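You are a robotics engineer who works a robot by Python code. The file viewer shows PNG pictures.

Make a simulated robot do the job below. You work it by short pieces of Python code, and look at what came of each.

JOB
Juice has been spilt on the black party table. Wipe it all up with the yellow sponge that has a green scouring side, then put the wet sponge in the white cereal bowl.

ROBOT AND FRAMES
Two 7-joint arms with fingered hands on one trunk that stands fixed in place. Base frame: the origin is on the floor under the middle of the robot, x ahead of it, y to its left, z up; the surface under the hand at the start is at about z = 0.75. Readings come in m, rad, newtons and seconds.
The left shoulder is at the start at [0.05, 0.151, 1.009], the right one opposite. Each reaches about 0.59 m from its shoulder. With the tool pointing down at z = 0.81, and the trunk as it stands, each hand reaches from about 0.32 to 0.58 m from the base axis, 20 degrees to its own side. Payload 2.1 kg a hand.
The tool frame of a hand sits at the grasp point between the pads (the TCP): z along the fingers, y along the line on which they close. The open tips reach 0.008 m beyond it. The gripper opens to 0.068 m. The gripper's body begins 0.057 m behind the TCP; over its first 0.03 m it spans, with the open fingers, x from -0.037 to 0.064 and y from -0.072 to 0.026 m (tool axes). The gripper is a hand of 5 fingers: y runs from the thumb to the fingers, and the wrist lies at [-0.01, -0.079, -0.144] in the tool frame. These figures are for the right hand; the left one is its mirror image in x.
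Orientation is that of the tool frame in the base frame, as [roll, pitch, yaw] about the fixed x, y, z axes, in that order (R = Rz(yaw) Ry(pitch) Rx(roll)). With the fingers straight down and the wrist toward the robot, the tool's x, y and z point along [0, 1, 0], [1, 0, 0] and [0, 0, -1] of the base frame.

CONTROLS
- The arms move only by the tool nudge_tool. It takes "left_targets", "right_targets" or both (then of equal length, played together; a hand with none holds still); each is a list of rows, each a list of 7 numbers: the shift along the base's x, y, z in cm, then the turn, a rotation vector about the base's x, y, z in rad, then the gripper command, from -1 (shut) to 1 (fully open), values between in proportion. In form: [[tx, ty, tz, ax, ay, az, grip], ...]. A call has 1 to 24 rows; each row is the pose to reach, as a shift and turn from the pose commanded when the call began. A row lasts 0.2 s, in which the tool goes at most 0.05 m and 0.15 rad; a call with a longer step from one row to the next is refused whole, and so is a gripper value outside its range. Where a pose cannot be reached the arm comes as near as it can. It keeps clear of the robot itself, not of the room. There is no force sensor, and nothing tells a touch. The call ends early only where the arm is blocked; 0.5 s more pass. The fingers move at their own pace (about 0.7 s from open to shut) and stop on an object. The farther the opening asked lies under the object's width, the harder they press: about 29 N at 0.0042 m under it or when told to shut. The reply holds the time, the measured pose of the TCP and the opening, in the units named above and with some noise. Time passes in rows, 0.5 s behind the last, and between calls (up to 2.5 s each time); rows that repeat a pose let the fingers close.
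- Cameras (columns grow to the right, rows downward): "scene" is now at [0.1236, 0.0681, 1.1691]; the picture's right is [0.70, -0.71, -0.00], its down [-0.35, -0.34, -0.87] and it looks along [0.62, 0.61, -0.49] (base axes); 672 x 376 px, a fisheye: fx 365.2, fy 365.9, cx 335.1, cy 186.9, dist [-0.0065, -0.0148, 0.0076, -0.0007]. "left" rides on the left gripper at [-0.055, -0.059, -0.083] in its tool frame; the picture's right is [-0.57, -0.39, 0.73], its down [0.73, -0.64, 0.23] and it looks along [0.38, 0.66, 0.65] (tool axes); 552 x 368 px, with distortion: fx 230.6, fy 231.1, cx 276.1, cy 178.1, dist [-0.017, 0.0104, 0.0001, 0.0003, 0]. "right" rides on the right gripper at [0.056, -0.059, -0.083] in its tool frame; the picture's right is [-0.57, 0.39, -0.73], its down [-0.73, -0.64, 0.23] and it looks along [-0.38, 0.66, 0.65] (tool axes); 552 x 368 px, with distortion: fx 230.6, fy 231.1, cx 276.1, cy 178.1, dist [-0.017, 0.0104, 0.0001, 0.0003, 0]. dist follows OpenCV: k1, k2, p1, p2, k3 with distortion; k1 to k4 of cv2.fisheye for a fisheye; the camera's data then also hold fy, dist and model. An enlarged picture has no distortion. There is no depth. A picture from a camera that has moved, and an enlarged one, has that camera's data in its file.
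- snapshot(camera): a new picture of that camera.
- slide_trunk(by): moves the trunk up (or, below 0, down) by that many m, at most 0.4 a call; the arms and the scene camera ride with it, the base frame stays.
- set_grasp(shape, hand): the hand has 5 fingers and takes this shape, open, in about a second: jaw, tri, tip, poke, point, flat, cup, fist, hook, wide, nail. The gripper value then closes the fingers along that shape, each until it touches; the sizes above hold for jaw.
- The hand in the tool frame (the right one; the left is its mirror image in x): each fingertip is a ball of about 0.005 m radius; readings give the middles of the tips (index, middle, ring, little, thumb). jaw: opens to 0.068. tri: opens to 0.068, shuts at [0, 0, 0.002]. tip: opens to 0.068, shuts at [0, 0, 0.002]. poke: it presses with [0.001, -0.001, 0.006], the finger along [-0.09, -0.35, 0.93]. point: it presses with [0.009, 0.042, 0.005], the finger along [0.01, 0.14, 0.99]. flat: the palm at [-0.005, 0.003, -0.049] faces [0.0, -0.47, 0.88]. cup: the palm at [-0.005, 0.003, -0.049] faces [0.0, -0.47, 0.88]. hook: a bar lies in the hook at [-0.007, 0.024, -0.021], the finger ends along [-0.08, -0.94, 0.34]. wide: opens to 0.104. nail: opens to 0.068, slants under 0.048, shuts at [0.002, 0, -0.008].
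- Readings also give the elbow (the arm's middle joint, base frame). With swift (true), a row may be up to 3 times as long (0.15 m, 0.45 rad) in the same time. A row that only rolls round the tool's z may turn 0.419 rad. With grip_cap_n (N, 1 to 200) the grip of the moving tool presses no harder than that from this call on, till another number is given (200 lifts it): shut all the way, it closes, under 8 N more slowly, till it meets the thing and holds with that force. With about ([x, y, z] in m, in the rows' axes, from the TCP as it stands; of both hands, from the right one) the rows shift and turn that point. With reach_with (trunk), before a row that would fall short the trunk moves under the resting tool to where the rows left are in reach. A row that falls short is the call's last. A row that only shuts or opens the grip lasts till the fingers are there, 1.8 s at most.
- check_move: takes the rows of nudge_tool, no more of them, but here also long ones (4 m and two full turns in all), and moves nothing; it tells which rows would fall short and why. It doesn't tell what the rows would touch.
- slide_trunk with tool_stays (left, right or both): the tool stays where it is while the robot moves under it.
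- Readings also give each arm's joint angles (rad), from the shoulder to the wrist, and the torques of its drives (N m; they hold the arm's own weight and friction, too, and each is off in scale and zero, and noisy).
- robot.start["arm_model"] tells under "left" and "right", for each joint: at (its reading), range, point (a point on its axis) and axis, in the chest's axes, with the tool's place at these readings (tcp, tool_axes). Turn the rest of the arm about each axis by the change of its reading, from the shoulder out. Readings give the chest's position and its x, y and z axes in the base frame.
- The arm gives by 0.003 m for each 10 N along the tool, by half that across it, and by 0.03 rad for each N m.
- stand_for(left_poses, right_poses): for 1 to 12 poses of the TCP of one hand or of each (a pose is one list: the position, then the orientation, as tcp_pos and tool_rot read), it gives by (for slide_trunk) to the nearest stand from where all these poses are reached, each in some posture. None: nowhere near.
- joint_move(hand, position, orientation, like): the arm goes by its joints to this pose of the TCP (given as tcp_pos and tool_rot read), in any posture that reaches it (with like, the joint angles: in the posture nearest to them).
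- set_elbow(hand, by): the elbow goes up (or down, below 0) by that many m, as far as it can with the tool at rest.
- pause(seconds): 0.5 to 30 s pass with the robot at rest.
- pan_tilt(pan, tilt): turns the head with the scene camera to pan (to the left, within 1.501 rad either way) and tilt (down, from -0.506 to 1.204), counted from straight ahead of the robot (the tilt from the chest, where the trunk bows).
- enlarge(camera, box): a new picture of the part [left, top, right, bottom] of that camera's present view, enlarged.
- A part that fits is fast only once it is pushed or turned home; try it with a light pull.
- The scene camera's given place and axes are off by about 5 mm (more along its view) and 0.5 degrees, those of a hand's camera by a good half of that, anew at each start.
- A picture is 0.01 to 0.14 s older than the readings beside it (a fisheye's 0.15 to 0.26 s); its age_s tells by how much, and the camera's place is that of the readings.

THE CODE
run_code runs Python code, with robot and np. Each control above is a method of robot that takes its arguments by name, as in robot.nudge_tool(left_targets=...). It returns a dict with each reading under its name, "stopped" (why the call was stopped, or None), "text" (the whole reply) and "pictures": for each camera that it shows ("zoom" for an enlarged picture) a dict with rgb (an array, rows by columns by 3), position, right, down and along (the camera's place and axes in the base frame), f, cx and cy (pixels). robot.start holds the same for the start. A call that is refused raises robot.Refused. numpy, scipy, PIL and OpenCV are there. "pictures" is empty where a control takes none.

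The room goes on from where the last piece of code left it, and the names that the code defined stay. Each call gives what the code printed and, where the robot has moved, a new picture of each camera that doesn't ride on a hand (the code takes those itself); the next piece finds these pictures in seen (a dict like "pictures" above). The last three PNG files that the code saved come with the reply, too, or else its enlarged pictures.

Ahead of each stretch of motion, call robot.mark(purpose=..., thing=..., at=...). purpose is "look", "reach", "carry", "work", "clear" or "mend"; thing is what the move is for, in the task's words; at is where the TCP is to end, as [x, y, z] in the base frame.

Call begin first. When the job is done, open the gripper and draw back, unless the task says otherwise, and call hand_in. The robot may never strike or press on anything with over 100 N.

Request:
begin()

```text
The code runs in /workdir/runs/start0.
time_s: 0.0
left_tcp_pos: [0.2927, 0.2862, 1.0402]
left_tool_rot: [3.141, 0.002, 1.57]
left_width: 0.0678
left_shape: jaw
left_fingertips: [[-0.0042, 0.0381, 0.0015], [0.0073, 0.0393, 0.0029], [0.0182, 0.0391, 0.0006], [0.0279, 0.0364, -0.013], [0.0001, -0.0398, 0.0011]]
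left_joint angles: [0.422, 1.785, 0.426, 1.955, 1.777, -1.548, 0.463]
left_joint torques: [1.48, 3.93, 1.32, -0.79, -0.05, 0.28, 0.07]
left_elbow: [0.0577, 0.3644, 1.0698]
right_tcp_pos: [0.3985, 0.0104, 1.0619]
right_tool_rot: [-3.14, 0.001, 1.574]
right_width: 0.0675
right_shape: jaw
right_fingertips: [[0.0039, 0.0375, 0.0027], [-0.0078, 0.0382, 0.0038], [-0.0184, 0.0384, -0.0003], [-0.0276, 0.0364, -0.0119], [0.0007, -0.0391, 0.0009]]
right_joint angles: [2.124, 0.169, -1.216, 1.321, -1.876, 1.808, -2.066]
right_joint torques: [5.72, -0.05, 2.08, -0.36, -0.15, -0.15, 0.0]
right_elbow: [0.2472, -0.1638, 1.1051]
trunk travel left (down, up): [-0.25, 0.654]
chest position: [0.0341, 0.0015, 1.0109]
chest axes: [[0.9902, 0.0001, -0.1397], [-0.0004, 1.0, -0.0019], [0.1397, 0.0019, 0.9902]]
head pan, tilt: [0.777, 0.504]
at 0 s; pictures: scene
```

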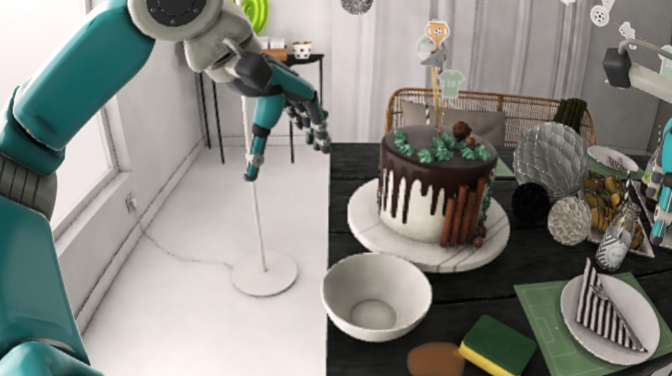

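```python
print(robot.start.keys())
print(robot.start['text'] if 'text' in robot.start else '')
print(robot.start['arm_model'])
for k,v in robot.start['pictures'].items():
    print(k,{a:b for a,b in v.items() if a!='rgb'})
robot.mark(purpose="look", thing="juice spill and sponge", at=[0.2927,0.2862,1.0402])
r=robot.pan_tilt(pan=0.45,tilt=0.9)
print(r['text'])
```

```text
dict_keys(['stopped', 'text', 'time_s', 'left_tcp_pos', 'left_tool_rot', 'left_width', 'left_shape', 'left_fingertips', 'left_joint angles', 'left_joint torques', 'left_elbow', 'right_tcp_pos', 'right_tool_rot', 'right_width', 'right_shape', 'right_fingertips', 'right_joint angles', 'right_joint torques', 'right_elbow', 'trunk travel left (down, up)', 'chest position', 'chest axes', 'head pan, tilt', 'pictures', 'arm_model'])
time_s: 0.0
left_tcp_pos: [0.2927, 0.2862, 1.0402]
left_tool_rot: [3.141, 0.002, 1.57]
left_width: 0.0678
left_shape: jaw
left_fingertips: [[-0.0042, 0.0381, 0.0015], [0.0073, 0.0393, 0.0029], [0.0182, 0.0391, 0.0006], [0.0279, 0.0364, -0.013], [0.0001, -0.0398, 0.0011]]
left_joint angles: [0.422, 1.785, 0.426, 1.955, 1.777, -1.548, 0.463]
left_joint torques: [1.48, 3.93, 1.32, -0.79, -0.05, 0.28, 0.07]
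left_elbow: [0.0577, 0.3644, 1.0698]
right_tcp_pos: [0.3985, 0.0104, 1.0619]
right_tool_rot: [-3.14, 0.001, 1.574]
right_width: 0.0675
right_shape: jaw
right_fingertips: [[0.0039, 0.0375, 0.0027], [-0.0078, 0.0382, 0.0038], [-0.0184, 0.0384, -0.0003], [-0.0276, 0.0364, -0.0119], [0.0007, -0.0391, 0.0009]]
right_joint angles: [2.124, 0.169, -1.216, 1.321, -1.876, 1.808, -2.066]
right_joint torques: [5.72, -0.05, 2.08, -0.36, -0.15, -0.15, 0.0]
right_elbow: [0.2472, -0.1638, 1.1051]
trunk travel left (down, up): [-0.25, 0.654]
chest position: [0.0341, 0.0015, 1.0109]
chest axes: [[0.9902, 0.0001, -0.1397], [-0.0004, 1.0, -0.0019], [0.1397, 0.0019, 0.9902]]
head pan, tilt: [0.777, 0.504]
{'left': {'at': [0.42254, 1.7853, 0.42603, 1.95407, 1.77622, -1.54758, 0.46321], 'range': [[-1.15192, 2.96706], [-0.40143, 2.56563], [-2.56563, 2.56563], [0.03491, 2.51327], [-2.86234, 2.86234], [-2.00713, 2.00713], [-3.00197, 3.00197]], 'point': [[0.0158, 0.0898, 0.0], [0.0158, 0.1489, 0.0001], [0.01, 0.2129, 0.0129], [0.0133, 0.36, 0.0617], [0.0592, 0.3532, 0.1132], [0.1479, 0.2918, 0.1978], [0.1869, 0.2919, 0.159]], 'axis': [[0.0003, -1.0, -0.0019], [0.9103, -0.0005, 0.4138], [0.0884, -0.9767, -0.1956], [0.7444, 0.1952, -0.6385], [-0.6469, 0.448, -0.6172], [-0.314, -0.8939, -0.3198], [-0.7098, -0.0027, 0.7044]], 'slides': [False, False, False, False, False, False, False], 'tcp': [0.2468, 0.2824, 0.0667], 'tool_axes': [[-0.0008, 1.0, 0.003], [0.9897, 0.0004, 0.1429], [0.1429, 0.0031, -0.9897]]}, 'right': {'at': [2.12476, 0.1693, -1.21632, 1.32209, -1.8764, 1.80868, -2.06647], 'range': [[-1.15192, 2.96706], [-0.40143, 2.56563], [-2.56563, 2.56563], [0.03491, 2.51327], [-2.86234, 2.86234], [-2.00713, 2.00713], [-3.00197, 3.00197]], 'point': [[0.0158, -0.0936, -0.0003], [0.0158, -0.1528, -0.0005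], [0.0706, -0.1638, 0.0337], [0.1972, -0.1663, 0.1231], [0.2282, -0.1212, 0.1656], [0.2498, -0.0041, 0.2337], [0.2888, -0.004, 0.1949]], 'axis': [[0.0003, -1.0, -0.0019], [0.5296, 0.0017, -0.8482], [0.8362, -0.1693, 0.5217], [-0.5462, -0.3436, 0.7639], [0.1574, 0.8536, 0.4965], [-0.6203, 0.4767, -0.6229], [0.7097, 0.0028, -0.7045]], 'slides': [False, False, False, False, False, False, False], 'tcp': [0.3487, 0.0062, 0.1027], 'tool_axes': [[-0.0011, 1.0, 0.0029], [0.9898, 0.0007, 0.1428], [0.1428, 0.003, -0.9898]]}}
scene {'position': array([0.1236, 0.0681, 1.1691]), 'right': array([ 0.701 , -0.7131, -0.0016]), 'down': array([-0.3483, -0.3405, -0.8734]), 'along': array([ 0.6223,  0.6128, -0.4871]), 'f': 365.2, 'cx': 335.1, 'cy': 186.9, 'fy': 365.9, 'dist': array([-0.0065, -0.0148,  0.0076, -0.0007]), 'model': 'fisheye', 'age_s': 0.21}
right {'position': array([0.3411, 0.0652, 1.147 ]), 'right': array([ 0.39  , -0.5633,  0.7284]), 'down': array([-0.6389, -0.7351, -0.2264]), 'along': array([ 0.6631, -0.3771, -0.6466]), 'f': 230.6, 'cx': 276.1, 'cy': 178.1, 'fy': 231.1, 'dist': array([-0.017 ,  0.0104,  0.0001,  0.0003,  0.    ]), 'model': 'radial', 'age_s': 0.102}
left {'position': array([0.2325, 0.2315, 1.123 ]), 'right': array([-0.387 , -0.5674, -0.7268]), 'down': array([-0.6405,  0.7324, -0.2308]), 'along': array([ 0.6633,  0.3762, -0.6469]), 'f': 230.6, 'cx': 276.1, 'cy': 178.1, 'fy': 231.1, 'dist': array([-0.017 ,  0.0104,  0.0001,  0.0003,  0.    ]), 'model': 'radial', 'age_s': 0.108}
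time_s: 1.3
left_tcp_pos: [0.2926, 0.2861, 1.0402]
left_tool_rot: [3.141, 0.003, 1.57]
left_width: 0.0678
left_shape: jaw
left_fingertips: [[-0.0042, 0.0381, 0.0015], [0.0073, 0.0393, 0.0029], [0.0182, 0.0391, 0.0006], [0.0279, 0.0364, -0.013], [0.0001, -0.0398, 0.0011]]
left_joint angles: [0.424, 1.784, 0.426, 1.955, 1.777, -1.55, 0.464]
left_joint torques: [1.19, 4.34, 1.29, -0.8, -0.03, 0.29, 0.08]
left_elbow: [0.0568, 0.3612, 1.0705]
right_tcp_pos: [0.3986, 0.0103, 1.0616]
right_tool_rot: [-3.14, 0.003, 1.574]
right_width: 0.0675
right_shape: jaw
right_fingertips: [[0.0039, 0.0375, 0.0027], [-0.0078, 0.0382, 0.0038], [-0.0184, 0.0384, -0.0003], [-0.0276, 0.0364, -0.0119], [0.0007, -0.0391, 0.0009]]
right_joint angles: [2.124, 0.169, -1.216, 1.321, -1.876, 1.808, -2.068]
right_joint torques: [5.68, 0.34, 1.8, -0.46, -0.19, -0.1, 0.0]
right_elbow: [0.2472, -0.1638, 1.1051]
trunk travel left (down, up): [-0.25, 0.654]
chest position: [0.0341, 0.0015, 1.0109]
chest axes: [[0.9902, -0.0003, -0.1397], [0.0, 1.0, -0.0019], [0.1397, 0.0018, 0.9902]]
head pan, tilt: [0.452, 0.901]
at 1 s; pictures: scene
```

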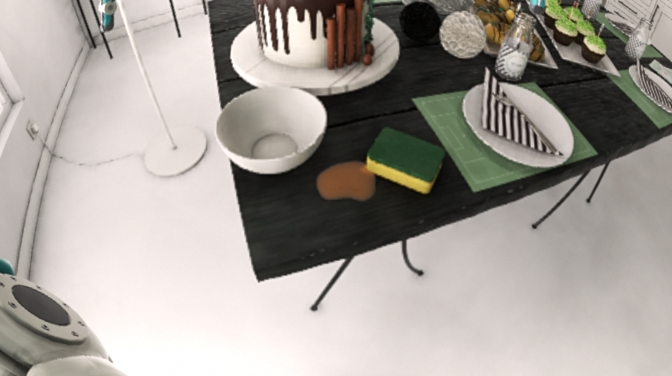

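```python
import cv2, pickle
from PIL import Image
def save(p,name,scale=1):
    im=Image.fromarray(np.asarray(p['rgb']).astype(np.uint8))
    if scale!=1: im=im.resize((int(im.width*scale),int(im.height*scale)),Image.LANCZOS)
    im.save(name)
S0=seen['scene']; S_start=robot.start['pictures']['scene']
print({a:b for a,b in S0.items() if a!='rgb'})
z=robot.enlarge(camera='scene',box=[290,105,470,225]); Z1=z['pictures']['zoom']
print({a:b for a,b in Z1.items() if a!='rgb'},Z1['rgb'].shape)
save(Z1,'z1.png')
L0=robot.snapshot(camera='left')['pictures']['left']; save(L0,'l.png',2)
R0=robot.snapshot(camera='right')['pictures']['right']; save(R0,'r.png',2)
import os; print(os.getcwd(), os.listdir('.'))
```

```text
{'position': array([0.1264, 0.036 , 1.1347]), 'right': array([ 4.364e-01, -8.998e-01, -1.000e-04]), 'down': array([-0.7074, -0.343 , -0.618 ]), 'along': array([ 0.5561,  0.2698, -0.7861]), 'f': 365.2, 'cx': 335.1, 'cy': 186.9, 'fy': 365.9, 'dist': array([-0.0065, -0.0148,  0.0076, -0.0007]), 'model': 'fisheye', 'age_s': 0.199}
{'position': array([0.1264, 0.036 , 1.1347]), 'right': array([ 4.364e-01, -8.998e-01, -1.000e-04]), 'down': array([-0.7074, -0.343 , -0.618 ]), 'along': array([ 0.5561,  0.2698, -0.7861]), 'f': 1288.9, 'cx': 162.8, 'cy': 419.4, 'age_s': 0.199} (672, 672, 3)
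/workdir/runs/start0 ['now.json', '.link', 'r.png', '.new', '.mark', '.shown', 'z1.png', 'l.png', 'printed.txt', 'pics']
at 1 s; pictures: z1.png, l.png, r.png
```

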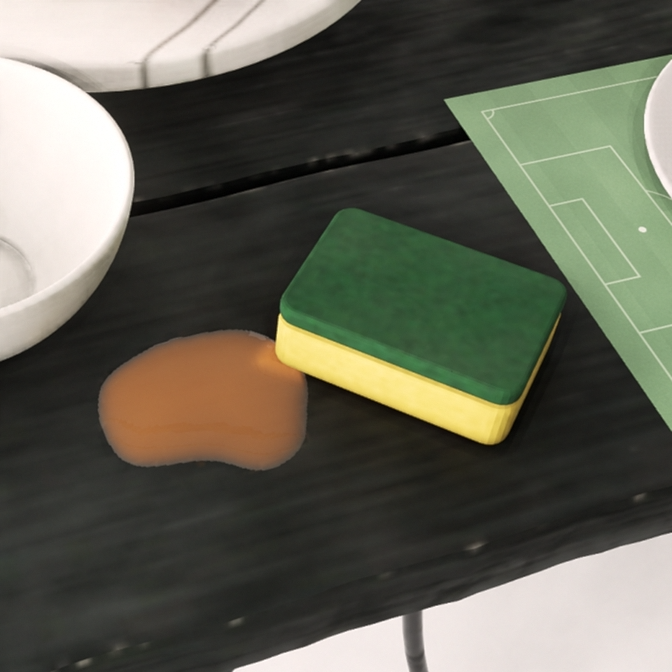

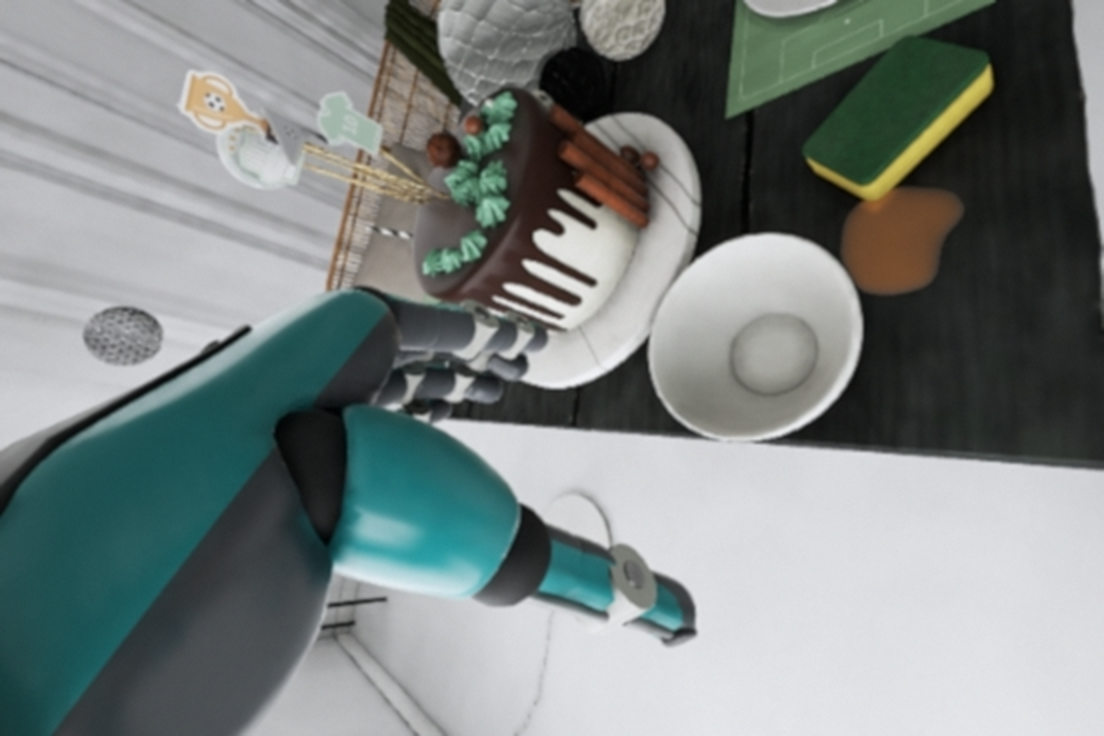

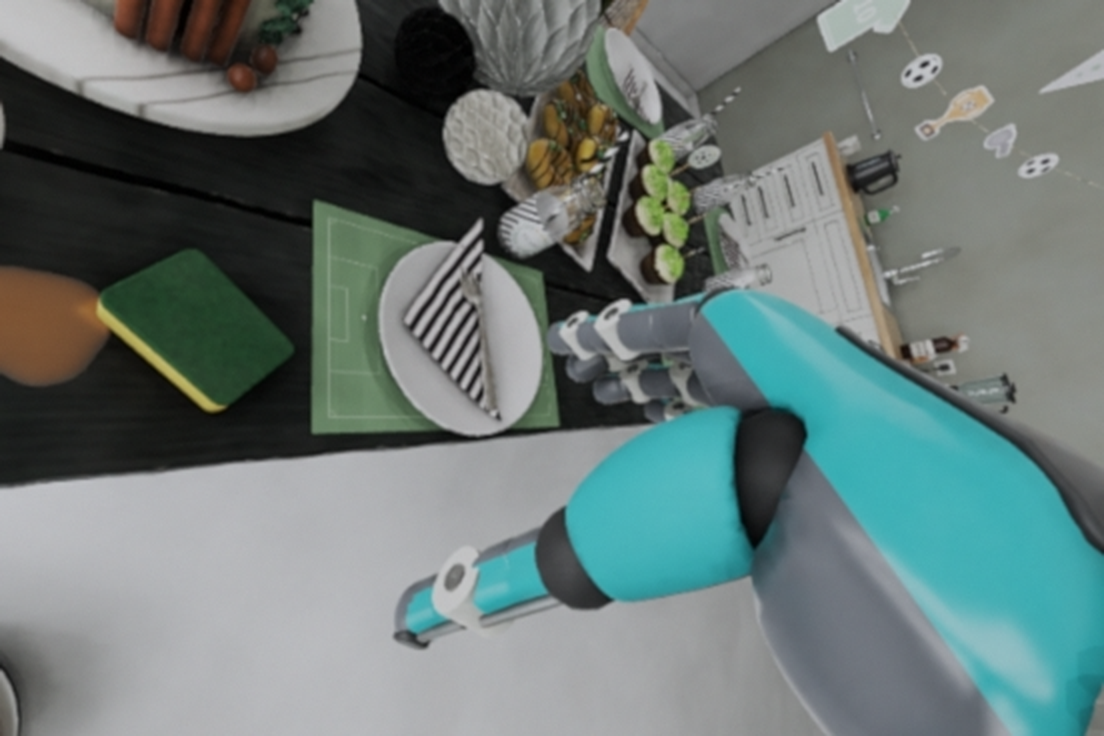

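```python
def ray(p,u,v):
    f=p['f']; fy=p.get('fy',f)
    m=p.get('model')
    if m=='fisheye':
        K=np.array([[f,0,p['cx']],[0,fy,p['cy']],[0,0,1.]])
        x,y=cv2.fisheye.undistortPoints(np.array([[[u,v]]],float),K,np.array(p['dist'],float))[0,0]
    elif m=='radial':
        K=np.array([[f,0,p['cx']],[0,fy,p['cy']],[0,0,1.]])
        x,y=cv2.undistortPoints(np.array([[[u,v]]],float),K,np.array(p['dist'],float))[0,0]
    else:
        x,y=(u-p['cx'])/f,(v-p['cy'])/fy
    d=np.array(p['right'])*x+np.array(p['down'])*y+np.array(p['along'])
    return np.array(p['position'],float),d/np.linalg.norm(d)
def onz(p,u,v,z):
    o,d=ray(p,u,v); return o+d*(z-o[2])/d[2]
def tri(obs):
    A=np.zeros((3,3));b=np.zeros(3);rs=[]
    for p,u,v in obs:
        o,d=ray(p,u,v);M=np.eye(3)-np.outer(d,d);A+=M;b+=M@o;rs.append((o,M))
    X=np.linalg.solve(A,b)
    return X,[round(float(np.linalg.norm(M@(X-o))),4) for o,M in rs]
def proj(p,X):
    X=np.atleast_2d(np.array(X,float))
    c=(X-p['position'])@np.array([p['right'],p['down'],p['along']]).T
    f=p['f']; fy=p.get('fy',f);m=p.get('model')
    K=np.array([[f,0,p['cx']],[0,fy,p['cy']],[0,0,1.]])
    if m=='fisheye':
        return cv2.fisheye.projectPoints(c[None],np.zeros(3),np.zeros(3),K,np.array(p['dist'],float))[0][0]
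    if m=='radial':
        return cv2.projectPoints(c,np.zeros(3),np.zeros(3),K,np.array(p['dist'],float))[0][:,0]
    return np.c_[c[:,0]/c[:,2]*f+p['cx'],c[:,1]/c[:,2]*fy+p['cy']]
ZL=robot.enlarge(camera='left',box=[355,0,515,160])['pictures']['zoom']; save(ZL,'zl.png')
ZR=robot.enlarge(camera='right',box=[0,80,180,260])['pictures']['zoom']; save(ZR,'zr.png')
ZB=robot.enlarge(camera='scene',box=[200,60,390,250])['pictures']['zoom']; save(ZB,'zb.png')
print(ZL['rgb'].shape,ZR['rgb'].shape)
```

```text
(372, 552, 3) (372, 552, 3)
at 1 s; pictures: zl.png, zr.png, zb.png
```

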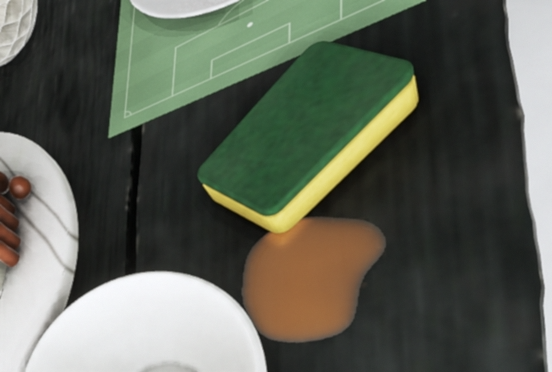

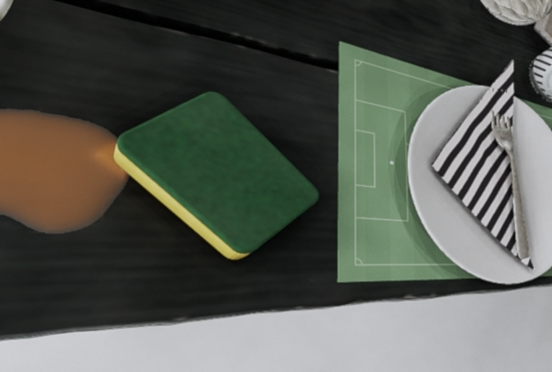

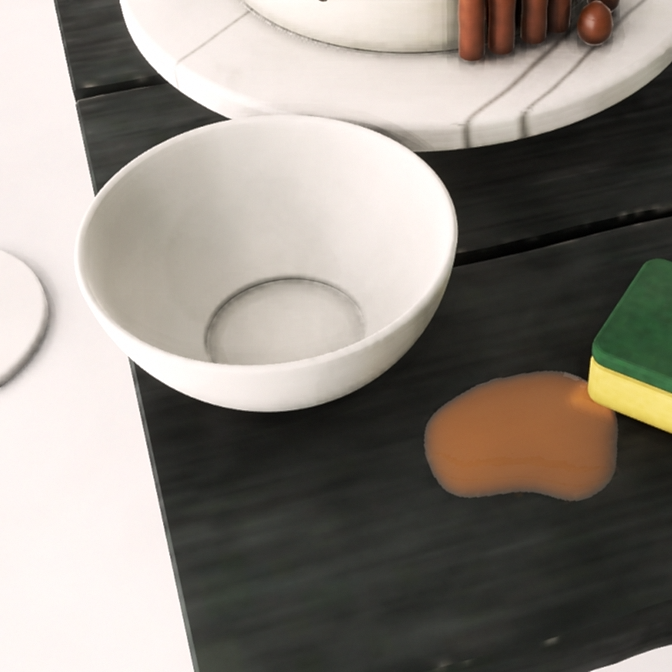

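```python
np.set_printoptions(precision=4,suppress=True)
print('mat corner',tri([(Z1,444,99),(ZL,108,138),(ZR,339,41)]))
print('mat dot',tri([(Z1,642,229.5),(ZL,249.5,25),(ZR,391.5,162.5)]))
print('mat line corner',tri([(Z1,482,112),(ZL,124.5,118),(ZR,355,60)]))
for a,b in [((Z1,444,99),(ZL,108,138)),((Z1,444,99),(ZR,339,41)),((ZL,108,138),(ZR,339,41))]: print(tri([a,b]))
# sponge top corners (virtual sharp corners)
C={'far-left':[(Z1,346,203),(ZL,194,177),(ZR,212,88)],
'far-right':[(Z1,573,285),(ZL,320,37),(ZR,323,196)],
'near-right':[(Z1,509,399),(ZL,418,64),(ZR,241,256)],
'near-left':[(Z1,276,304),(ZL,273,213),(ZR,113,140)]}
for k,v in C.items(): print(k,tri(v))
```

```text
mat corner (array([0.6192, 0.132 , 0.7573]), [0.0014, 0.0003, 0.0011])
mat dot (array([0.5755, 0.0285, 0.7554]), [0.0003, 0.0008, 0.0011])
mat line corner (array([0.6192, 0.1133, 0.7563]), [0.0011, 0.0003, 0.0009])
(array([0.622 , 0.1314, 0.755 ]), [0.0006, 0.0006])
(array([0.6179, 0.1316, 0.7588]), [0.0012, 0.0012])
(array([0.6177, 0.1327, 0.7586]), [0.0002, 0.0002])
far-left (array([0.4982, 0.1389, 0.7882]), [0.0025, 0.0016, 0.0011])
far-right (array([0.4958, 0.0453, 0.7874]), [0.0003, 0.0019, 0.0016])
near-right (array([0.4319, 0.0502, 0.789 ]), [0.001, 0.0006, 0.0007])
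near-left (array([0.4354, 0.1399, 0.7898]), [0.0012, 0.0019, 0.001])
at 1 s; pictures: none, as the robot has not moved
```

```python
def ortho(p,z,x0=0.28,x1=0.68,y0=-0.06,y1=0.38,s=2000,grid=True):
    xs=np.arange(x1,x0,-1/s); ys=np.arange(y1,y0,-1/s)
    X,Y=np.meshgrid(xs,ys,indexing='ij')
    P=np.c_[X.ravel(),Y.ravel(),np.full(X.size,z)]
    uv=proj(p,P).reshape(X.shape+(2,)).astype(np.float32)
    im=cv2.remap(np.asarray(p['rgb']).astype(np.uint8),uv[...,0],uv[...,1],cv2.INTER_CUBIC)
    im=im.copy()
    if grid:
        for x in np.arange(np.ceil(x0*20)/20,x1,0.05):
            r=int((x1-x)*s); cv2.line(im,(0,r),(im.shape[1],r),(0,200,255),1); cv2.putText(im,'%.2f'%x,(2,r-2),0,0.45,(255,0,0),1)
        for y in np.arange(np.ceil(y0*20)/20,y1,0.05):
            c=int((y1-y)*s); cv2.line(im,(c,0),(c,im.shape[0]),(0,200,255),1); cv2.putText(im,'%.2f'%y,(c+2,12),0,0.45,(255,0,0),1)
    return im
ZT=0.756
Image.fromarray(ortho(S0,ZT)).save('o1.png')
Image.fromarray(ortho(L0,ZT)).save('o2.png')
Image.fromarray(ortho(R0,ZT)).save('o3.png')
```

```text
at 1 s; pictures: o1.png, o2.png, o3.png
```

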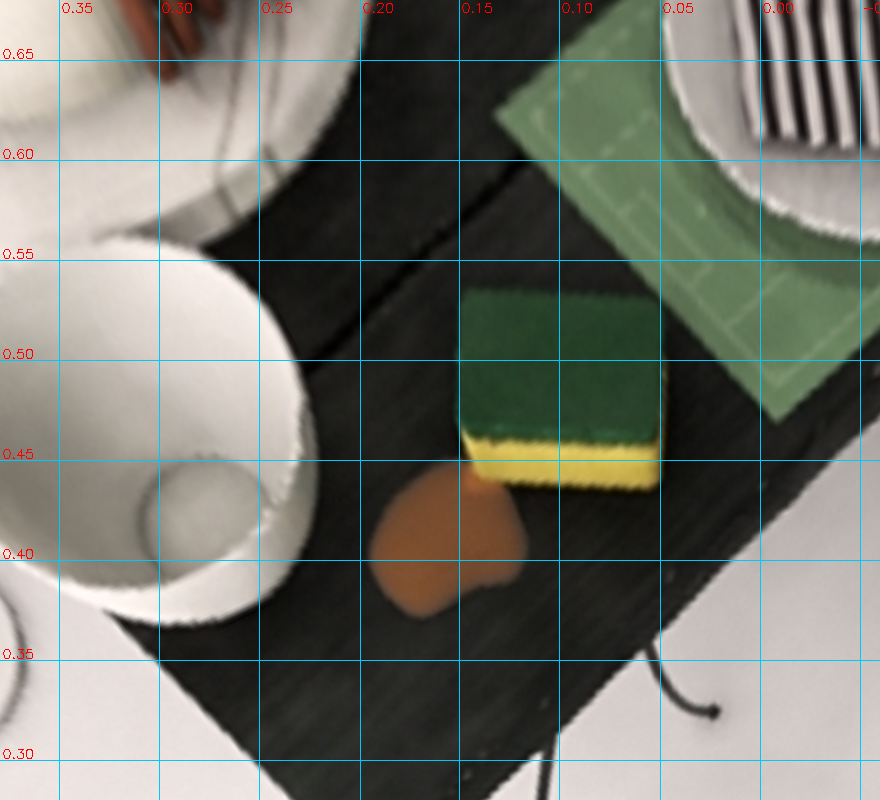

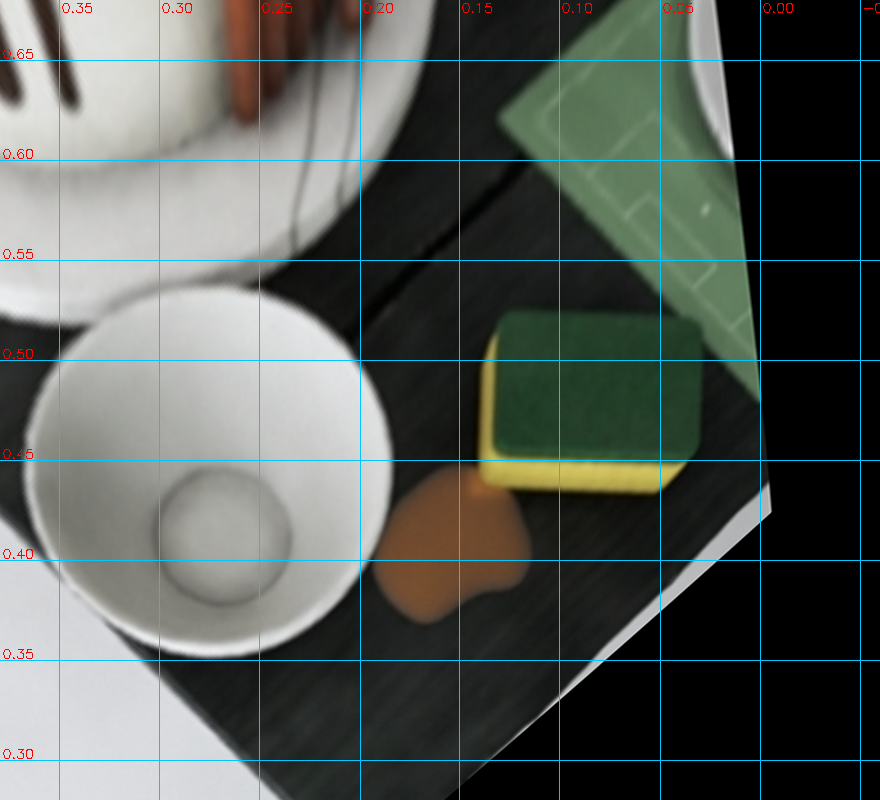

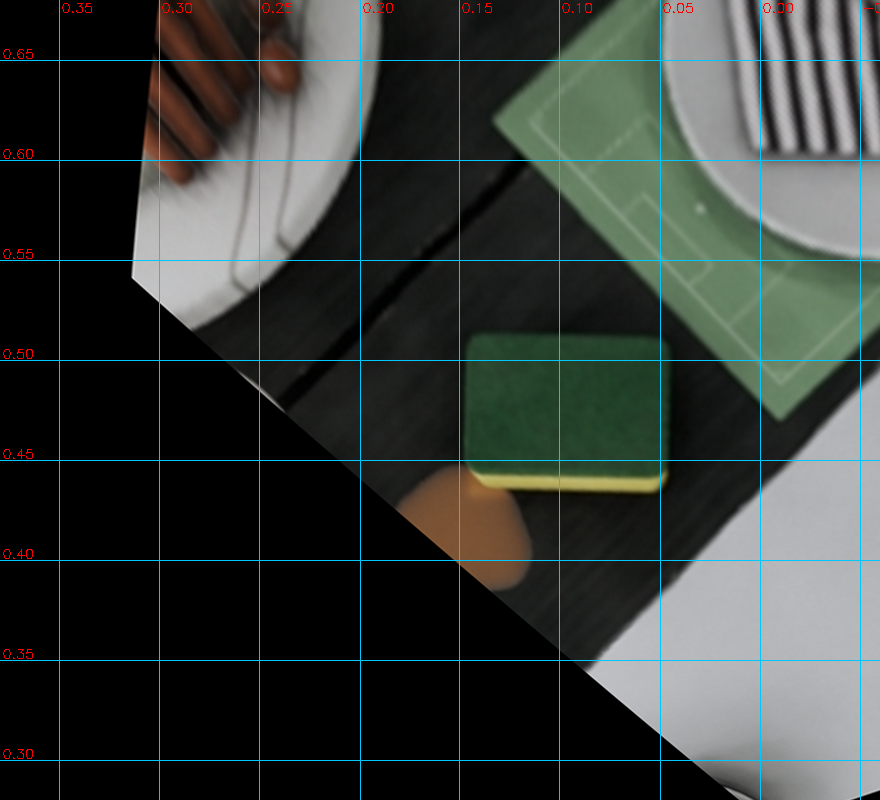

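```python
from scipy.optimize import least_squares
# bowl rim (outer edge) points
rimZB=[(76,258),(90,205),(130,160),(200,125),(280,114),(360,125),(420,160),(452,205),(458,240)]
ZLB=robot.enlarge(camera='left',box=[310,100,450,235])['pictures']['zoom']; save(ZLB,'zlb.png',2)
ZA=robot.enlarge(camera='scene',box=[400,0,672,220])['pictures']['zoom']; save(ZA,'za.png')
ZC=robot.enlarge(camera='scene',box=[200,90,470,300])['pictures']['zoom']; save(ZC,'zc.png')
```

```text
at 1 s; pictures: zlb.png, za.png, zc.png
```

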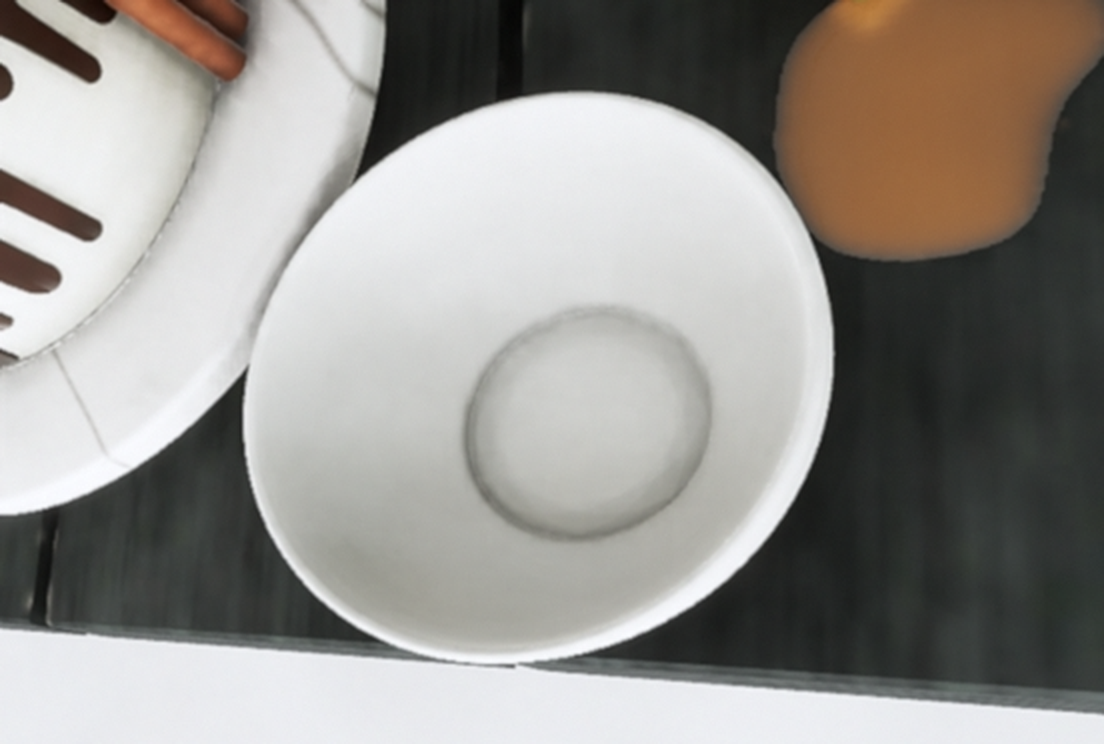

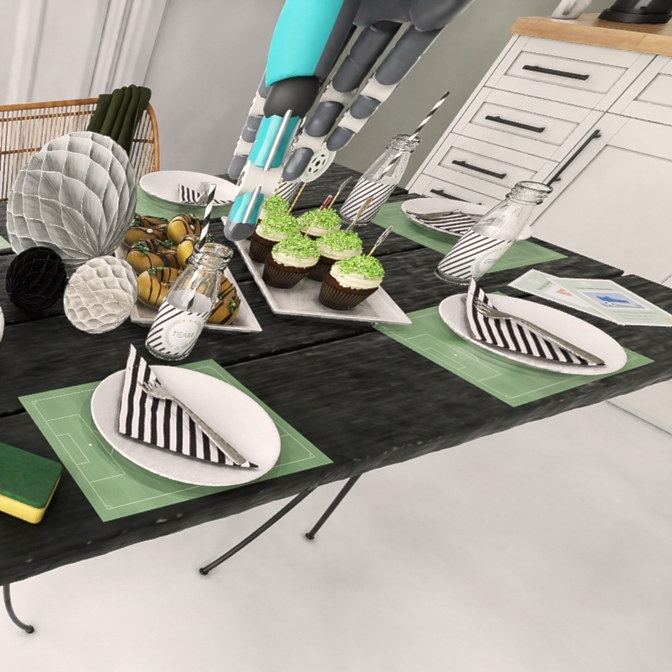

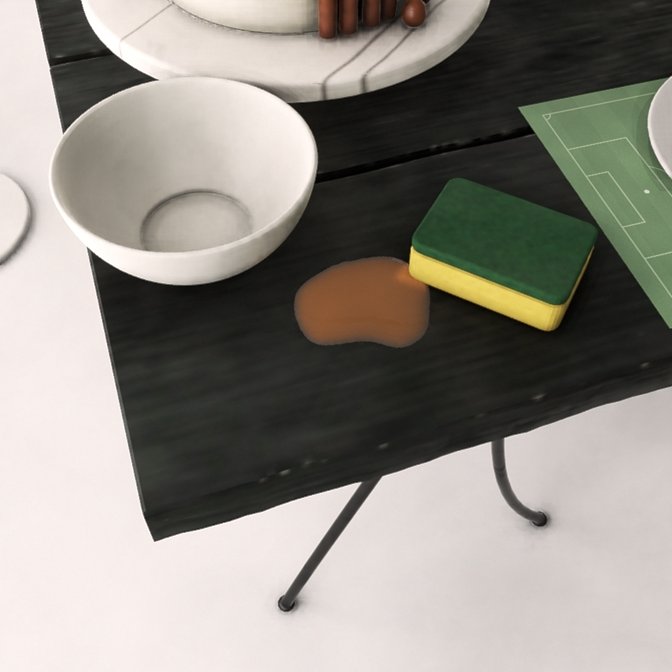

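```python
rimL=[(u/2,v/2) for u,v in [(243,410),(262,320),(320,217),(400,145),(500,102),(590,91),(700,118),(780,185),(826,280),(490,663),(400,647),(320,602),(265,520)]]
rimZB+= [(100,318),(150,352),(240,371),(330,364),(400,328),(440,290)]
def res(q):
    out=[]
    for p,pts in [(ZB,rimZB),(ZLB,rimL)]:
        for u,v in pts:
            X=onz(p,u,v,q[2]); out.append(np.hypot(X[0]-q[0],X[1]-q[1])-q[3])
    return out
s=least_squares(res,[0.4,0.27,0.82,0.075]); print('rim',s.x,np.round(s.fun,4))
botL=[(u/2,v/2) for u,v in [(466,430),(500,355),(600,307),(680,340),(710,410),(670,500),(570,540),(495,503)]]
botB=[(205,340),(225,300),(290,277),(340,290),(365,325)]
def res2(q):
    out=[]
    for p,pts in [(ZB,botB),(ZLB,botL)]:
        for u,v in pts:
            X=onz(p,u,v,q[2]); out.append(np.hypot(X[0]-q[0],X[1]-q[1])-q[3])
    return out
s2=least_squares(res2,[0.4,0.27,0.77,0.035]); print('bottom',s2.x,np.round(s2.fun,4))
# outer silhouette of bowl in ZB: profile
cx,cy=s.x[:2]
for u,v in [(150,372),(190,398),(230,408),(270,411),(330,400),(380,372),(420,325)]:
    o,d=ray(ZB,u,v)
    print((u,v),[ (z,round(float(np.hypot(*(onz(ZB,u,v,z)[:2]-[cx,cy]))),3)) for z in (0.756,0.77,0.78,0.79,0.80,0.81)])
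Image.fromarray(np.hstack([ortho(p,0.788,0.41,0.52,0.03,0.16,3500) for p in (Z1,ZL,ZR)])).save('o1.png')
Image.fromarray(np.hstack([ortho(p,ZT,0.35,0.47,0.09,0.22,3500) for p in (Z1,ZL,ZR)])).save('o2.png')
from scipy.spatial.transform import Rotation as Rot
print(robot.stand_for(left_poses=[[0.467,0.095,0.776,np.pi,0,np.pi/2],[0.38,0.15,0.774,np.pi,0,np.pi/2],[0.405,0.267,0.80,np.pi,0,np.pi/2],[0.405,0.267,0.89,np.pi,0,np.pi/2]]))
```

```text
rim [0.4072 0.2667 0.8244 0.074 ] [-0.0023 -0.001   0.001   0.0023  0.0013  0.0011 -0.0004  0.0002  0.0012
 -0.0022 -0.0022 -0.0015  0.0018  0.0012  0.0019 -0.0003 -0.0015 -0.0017
 -0.0016 -0.0019 -0.0013 -0.0004  0.0002  0.0013  0.0016  0.0014  0.0017
  0.0001]
bottom [0.406  0.2668 0.7689 0.0337] [-0.0013  0.0002  0.0012  0.0013  0.0016 -0.0004 -0.0018 -0.0011 -0.001
 -0.0001  0.0005  0.0012 -0.0003]
(150, 372) [(0.756, 0.059), (0.77, 0.058), (0.78, 0.059), (0.79, 0.061), (0.8, 0.065), (0.81, 0.071)]
(190, 398) [(0.756, 0.046), (0.77, 0.051), (0.78, 0.056), (0.79, 0.062), (0.8, 0.068), (0.81, 0.075)]
(230, 408) [(0.756, 0.038), (0.77, 0.046), (0.78, 0.054), (0.79, 0.061), (0.8, 0.069), (0.81, 0.078)]
(270, 411) [(0.756, 0.033), (0.77, 0.045), (0.78, 0.053), (0.79, 0.062), (0.8, 0.071), (0.81, 0.079)]
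(330, 400) [(0.756, 0.034), (0.77, 0.045), (0.78, 0.054), (0.79, 0.062), (0.8, 0.071), (0.81, 0.079)]
(380, 372) [(0.756, 0.042), (0.77, 0.049), (0.78, 0.055), (0.79, 0.061), (0.8, 0.069), (0.81, 0.076)]
(420, 325) [(0.756, 0.059), (0.77, 0.058), (0.78, 0.059), (0.79, 0.062), (0.8, 0.066), (0.81, 0.071)]
{'stopped': None, 'text': 'by: -0.1', 'by': -0.1, 'pictures': {}}
at 1 s; pictures: scene, o1.png, o2.png
```

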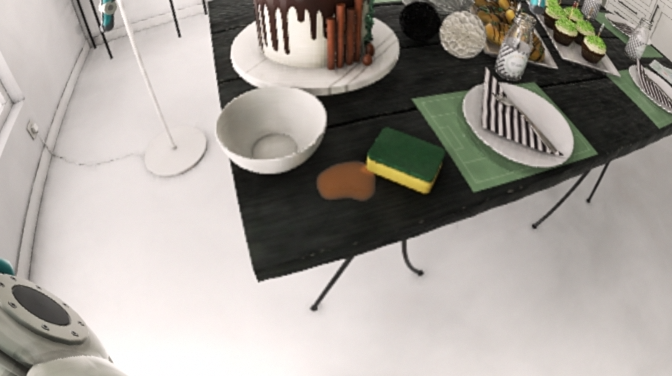

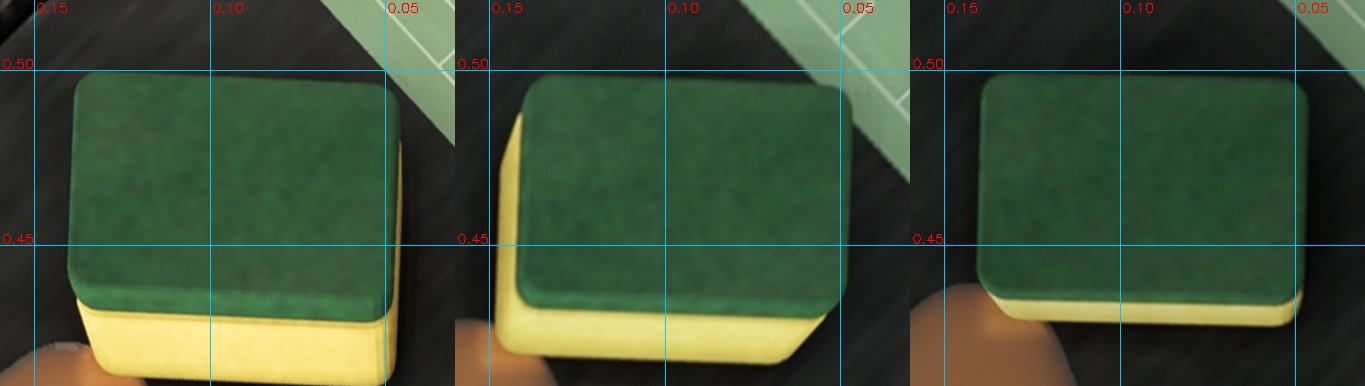

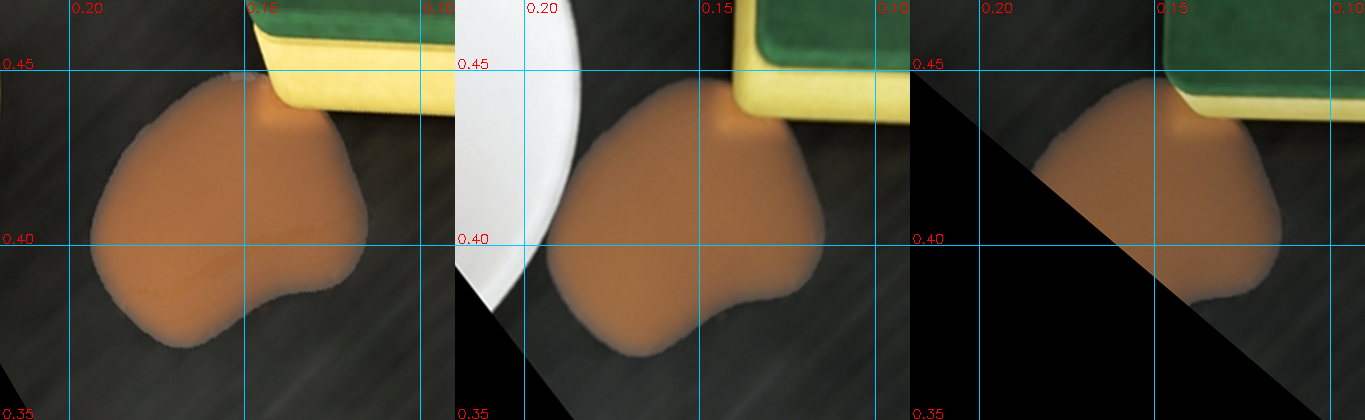

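```python
def Rm(rpy): return Rot.from_euler('xyz',rpy)
RD=Rm([np.pi,0,np.pi/2])
p0=np.array(r['left_tcp_pos']);R0_=Rm(r['left_tool_rot'])
def row(p,R,g,p0,R0): return list((np.array(p)-p0)*100)+list((R*R0.inv()).as_rotvec())+[g]
RG=Rot.from_euler('z',-0.036)*RD
pts=[(0.40,0.17,0.93),(0.4665,0.085,0.85),(0.4665,0.085,0.776),(0.42,0.14,0.774),(0.37,0.14,0.774),(0.40,0.12,0.86),(0.407,0.257,0.88),(0.407,0.257,0.80),(0.38,0.257,0.92)]
c=robot.check_move(left_targets=[row(p,RG,1,p0,R0_) for p in pts]); print(c['text'])
for p in pts: print(p,robot.stand_for(left_poses=[list(p)+list(RG.as_euler('xyz'))])['text'])
```

```text
left hand would fall short: row 2, 3, 4 (row 2: joint 1, 2 at its end (1 is at the shoulder); short by 0.016 m and 0.0 rad; another posture of the arm reaches the last pose; with reach_with the robot looks for a place from which the rows are in reach)
left fingertips at the last pose, as now bent (base frame): [[0.416, 0.251, 0.918], [0.418, 0.262, 0.917], [0.418, 0.273, 0.92], [0.416, 0.283, 0.932], [0.34, 0.258, 0.919]]
(0.4, 0.17, 0.93) by: 0.0
(0.4665, 0.085, 0.85) by: 0.0
(0.4665, 0.085, 0.776) by: -0.1
(0.42, 0.14, 0.774) by: 0.0
(0.37, 0.14, 0.774) by: 0.0
(0.4, 0.12, 0.86) by: 0.0
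(0.407, 0.257, 0.88) by: 0.0
(0.407, 0.257, 0.8) by: 0.0
(0.38, 0.257, 0.92) by: 0.0
at 1 s; pictures: scene
```

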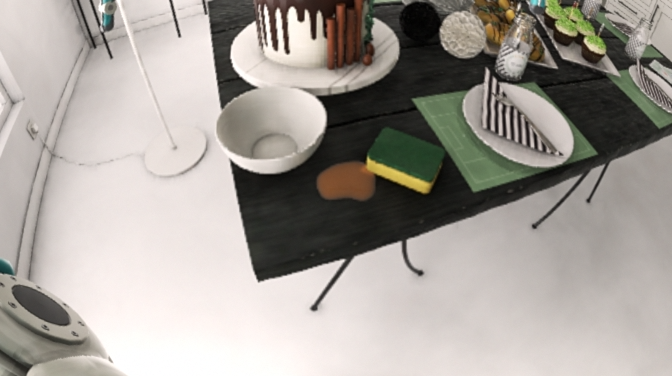

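```python
AM=robot.start['arm_model']
def fk(side,q,chest_p,chest_ax,pts=False):
    m=AM[side]; R=np.eye(3); t=np.zeros(3); P=[]
    for i in range(7):
        a=np.array(m['axis'][i]);a/=np.linalg.norm(a); p=np.array(m['point'][i])
        P.append(R@p+t)
        Ri=Rot.from_rotvec(a*(q[i]-m['at'][i])).as_matrix()
        t=t+R@(p-Ri@p); R=R@Ri
    C=np.array(chest_ax).T
    tcp=C@(R@np.array(m['tcp'])+t)+chest_p
    Rt=C@R@np.array(m['tool_axes']).T
    if pts: return tcp,Rt,np.array([C@p+chest_p for p in P])
    return tcp,Rt
cp=np.array(r['chest position']);ca=r['chest axes']
for s_ in ('left','right'):
    print(fk(s_,r[s_+'_joint angles'],cp,ca,True))
def ik(side,p,R,q0,cp,ca,w=0.002):
    lo,hi=np.array(AM[side]['range']).T
    def f(q):
        t,Rt=fk(side,q,cp,ca)
        return np.r_[(t-p),0.2*Rot.from_matrix(Rt@R.as_matrix().T).as_rotvec(),w*(q-q0)]
    s=least_squares(f,np.clip(q0,lo+1e-3,hi-1e-3),bounds=(lo,hi))
    return s.x,np.linalg.norm(s.fun[:6])
for side in ('left','right'):
    q=np.array(r[side+'_joint angles'])
    print(side)
    for p in pts:
        q,e=ik(side,np.array(p),RG,q,cp,ca)
        print(p,np.round(q,2),round(e,4),np.round(fk(side,q,cp,ca,True)[2][3],3))
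```

```text
(array([0.2874, 0.2838, 1.0418]), array([[-0.0002,  1.    ,  0.002 ],
       [ 1.    ,  0.0002,  0.0004],
       [ 0.0004,  0.002 , -1.    ]]), array([[0.0497, 0.0913, 1.0085],
       [0.0498, 0.1504, 1.0085],
       [0.0458, 0.2144, 1.0218],
       [0.0559, 0.3617, 1.0692],
       [0.1085, 0.3549, 1.1139],
       [0.208 , 0.2936, 1.1855],
       [0.2411, 0.2936, 1.1416]]))
(array([0.3938, 0.0079, 1.0637]), array([[-0.0019,  1.0001,  0.002 ],
       [ 1.    ,  0.0019,  0.0015],
       [ 0.0014,  0.002 , -1.0001]]), array([[ 0.0497, -0.0921,  1.0086],
       [ 0.0497, -0.1513,  1.0085],
       [ 0.1087, -0.1622,  1.0347],
       [ 0.2466, -0.1646,  1.1054],
       [ 0.2833, -0.1194,  1.1431],
       [ 0.3144, -0.0023,  1.2073],
       [ 0.3475, -0.0022,  1.1634]]))
left
(0.4, 0.17, 0.93) [-0.5   2.33  0.64  1.93  1.52 -0.81  1.01] 0.0 [0.162 0.298 1.126]
(0.4665, 0.085, 0.85) [-1.15  2.57  1.09  1.6   1.17 -0.88  1.21] 0.014 [0.241 0.25  1.052]
(0.4665, 0.085, 0.776) [-1.15  2.57  0.82  1.67  0.93 -0.63  1.52] 0.0414 [0.24  0.254 1.046]
(0.42, 0.14, 0.774) [-1.15  2.49  0.74  1.77  0.81 -0.68  1.59] 0.0 [0.231 0.27  1.042]
(0.37, 0.14, 0.774) [-1.13  2.34  0.74  2.07  0.63 -0.86  1.72] 0.0 [0.213 0.295 1.04 ]
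(0.4, 0.12, 0.86) [-0.9   2.41  0.86  1.99  1.11 -0.89  1.42] 0.0 [0.209 0.282 1.084]
(0.407, 0.257, 0.88) [-0.8   1.97  0.84  1.79  1.39 -0.83  0.65] 0.0001 [0.142 0.344 1.055]
(0.407, 0.257, 0.8) [-1.08  2.01  0.8   1.74  1.12 -0.6   0.86] 0.0 [0.159 0.34  1.031]
(0.38, 0.257, 0.92) [-0.71  1.84  0.98  1.91  1.42 -1.07  0.61] 0.0 [0.118 0.356 1.049]
right
(0.4, 0.17, 0.93) [ 1.94 -0.4  -1.57  0.89 -1.98  1.43 -1.79] 0.0157 [ 0.236 -0.043  1.052]
(0.4665, 0.085, 0.85) [ 1.72 -0.23 -1.7   0.77 -2.06  1.19 -1.97] 0.0 [ 0.257 -0.077  1.008]
(0.4665, 0.085, 0.776) [ 1.52 -0.31 -1.78  0.57 -2.15  1.01 -1.96] 0.0 [ 0.245 -0.06   0.966]
(0.42, 0.14, 0.774) [ 1.41 -0.4  -1.59  0.72 -2.46  1.21 -1.81] 0.0047 [ 0.232 -0.043  0.952]
(0.37, 0.14, 0.774) [ 1.39 -0.3  -1.62  1.11 -2.51  1.44 -1.59] 0.0 [ 0.24  -0.062  0.944]
(0.4, 0.12, 0.86) [ 1.6  -0.22 -1.45  1.17 -2.36  1.55 -1.75] 0.0 [ 0.257 -0.079  0.989]
(0.407, 0.257, 0.88) [ 1.72 -0.4  -1.57  0.99 -2.23  1.25 -1.64] 0.0803 [ 0.241 -0.043  1.012]
(0.407, 0.257, 0.8) [ 1.44 -0.4  -1.57  0.95 -2.51  1.18 -1.63] 0.0829 [ 0.234 -0.043  0.958]
(0.38, 0.257, 0.92) [ 1.89 -0.4  -1.57  1.07 -2.06  1.32 -1.6 ] 0.0755 [ 0.238 -0.043  1.044]
at 1 s; pictures: none, as the robot has not moved
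```

```python
rng=np.random.default_rng(0)
lo,hi=np.array(AM['left']['range']).T
off=np.array([0.0052,0.0023,-0.0016])
sols=[]
for i in range(150):
    q0=rng.uniform(lo,hi)
    q,e=ik('left',np.array([0.4665,0.085,0.776])-off,RG,q0,cp,ca,w=0.0005)
    if e<0.001:
        mg=np.min(np.minimum(q-lo,hi-q))
        sols.append((q,mg,fk('left',q,cp,ca,True)[2][3]))
sols.sort(key=lambda s:(round(s[0][5]>0),round(s[0][2]>0),s[0][0]))
for q,mg,el in sols: print(np.round(q,2),round(mg,2),np.round(el,3))
```

```text
Traceback (most recent call last):
  File "code10", line 11, in <module>
    sols.sort(key=lambda s:(round(s[0][5]>0),round(s[0][2]>0),s[0][0]))
    ~~~~~~~~~^^^^^^^^^^^^^^^^^^^^^^^^^^^^^^^^^^^^^^^^^^^^^^^^^^^^^^^^^^
  File "code10", line 11, in <lambda>
    sols.sort(key=lambda s:(round(s[0][5]>0),round(s[0][2]>0),s[0][0]))
                            ~~~~~^^^^^^^^^^^
TypeError: type numpy.bool doesn't define __round__ method
at 1 s; pictures: none, as the robot has not moved
```

```python
sols.sort(key=lambda s:(int(s[0][5]>0),int(s[0][2]>0),s[0][0]))
print(len(sols))
for q,mg,el in sols[::2]: print(np.round(q,2),round(mg,2),np.round(el,3))
```

```text
80
[ 0.75 -0.2  -0.01  1.45 -0.18 -1.42  0.  ] 0.2 [0.193 0.107 0.848]
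[ 0.75 -0.11 -0.12  1.45 -0.09 -1.43  0.1 ] 0.29 [0.196 0.124 0.846]
[ 0.76 -0.09 -0.14  1.45 -0.07 -1.43  0.12] 0.31 [0.197 0.128 0.846]
[ 0.8   0.08 -0.35  1.45  0.1  -1.43  0.31] 0.48 [0.203 0.159 0.851]
[ 0.82  0.14 -0.43  1.45  0.17 -1.42  0.38] 0.54 [0.206 0.17  0.855]
[ 0.86  0.21 -0.53  1.45  0.24 -1.4   0.46] 0.6 [0.209 0.183 0.861]
[ 0.95  0.33 -0.74  1.45  0.38 -1.36  0.62] 0.65 [0.217 0.205 0.877]
[ 0.99  0.37 -0.81  1.45  0.43 -1.33  0.67] 0.67 [0.22  0.211 0.883]
[ 1.    0.38 -0.84  1.45  0.44 -1.33  0.69] 0.68 [0.221 0.213 0.885]
[ 1.05  0.41 -0.92  1.45  0.49 -1.3   0.74] 0.71 [0.224 0.219 0.894]
[ 1.13  0.46 -1.05  1.45  0.56 -1.25  0.82] 0.75 [0.229 0.227 0.906]
[ 1.23  0.5  -1.23  1.45  0.65 -1.19  0.92] 0.82 [0.234 0.234 0.923]
[ 1.41  0.53 -1.51  1.45  0.77 -1.08  1.06] 0.93 [0.243 0.24  0.952]
[ 1.63  0.51 -1.85  1.45  0.9  -0.93  1.22] 0.72 [0.251 0.236 0.986]
[ 1.77  0.46 -2.07  1.45  0.98 -0.81  1.33] 0.49 [0.256 0.228 1.009]
[ 1.84  0.42 -2.2   1.45  1.03 -0.74  1.4 ] 0.36 [0.258 0.22  1.022]
[ 1.86  0.41 -2.24  1.45  1.04 -0.72  1.42] 0.33 [0.258 0.218 1.025]
[ 1.91  0.37 -2.32  1.45  1.06 -0.67  1.47] 0.24 [0.259 0.212 1.034]
[ 2.02  0.24 -2.56  1.45  1.13 -0.5   1.62] 0.0 [0.261 0.188 1.055]
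[ 0.75 -0.21  0.01  1.45 -0.19 -1.42 -0.01] 0.19 [0.193 0.104 0.848]
[ 0.75 -0.29  0.11  1.45 -0.27 -1.4  -0.1 ] 0.11 [0.192 0.09  0.852]
[ 0.77 -0.38  0.21  1.45 -0.35 -1.37 -0.19] 0.03 [0.191 0.075 0.857]
[ 0.77 -0.4   0.25  1.45 -0.37 -1.36 -0.21] 0.0 [0.191 0.071 0.86 ]
[ 0.77 -0.4   0.25  1.45 -0.37 -1.36 -0.21] 0.0 [0.191 0.071 0.86 ]
[ 0.88  0.24 -0.59  1.45 -2.86  1.39 -2.64] 0.0 [0.211 0.189 0.865]
[ 0.88  0.24 -0.59  1.45 -2.86  1.39 -2.64] 0.0 [0.211 0.189 0.865]
[ 1.    0.38 -0.84  1.45 -2.7   1.33 -2.46] 0.16 [0.221 0.213 0.885]
[ 1.36  0.53 -1.43  1.45 -2.4   1.11 -2.12] 0.46 [0.24  0.239 0.944]
[ 1.49  0.53 -1.64  1.45 -2.32  1.02 -2.02] 0.54 [0.246 0.24  0.964]
[ 1.65  0.51 -1.88  1.45 -2.23  0.91 -1.9 ] 0.63 [0.252 0.235 0.989]
[ 1.69  0.49 -1.95  1.45 -2.21  0.88 -1.87] 0.62 [0.253 0.233 0.996]
[ 1.81  0.44 -2.15  1.45 -2.13  0.77 -1.77] 0.41 [0.257 0.224 1.017]
[ 1.89  0.38 -2.29  1.45 -2.09  0.69 -1.69] 0.28 [0.259 0.214 1.03 ]
[ 1.99  0.28 -2.49  1.45 -2.03  0.55 -1.57] 0.08 [0.261 0.197 1.049]
[ 2.02  0.25 -2.55  1.45 -2.01  0.51 -1.54] 0.02 [0.261 0.19  1.054]
[ 2.02  0.24 -2.57  1.45 -2.01  0.5  -1.52] 0.0 [0.261 0.188 1.056]
[ 2.02  0.24 -2.57  1.45 -2.01  0.5  -1.52] 0.0 [0.261 0.188 1.056]
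[ 0.76 -0.33  0.16  1.45  2.83  1.38  3.  ] 0.0 [0.191 0.083 0.854]
[ 0.77 -0.4   0.24  1.45  2.77  1.36  2.93] 0.0 [0.191 0.071 0.86 ]
[ 0.77 -0.4   0.24  1.45  2.77  1.36  2.93] 0.0 [0.191 0.071 0.86 ]
at 1 s; pictures: none, as the robot has not moved
```

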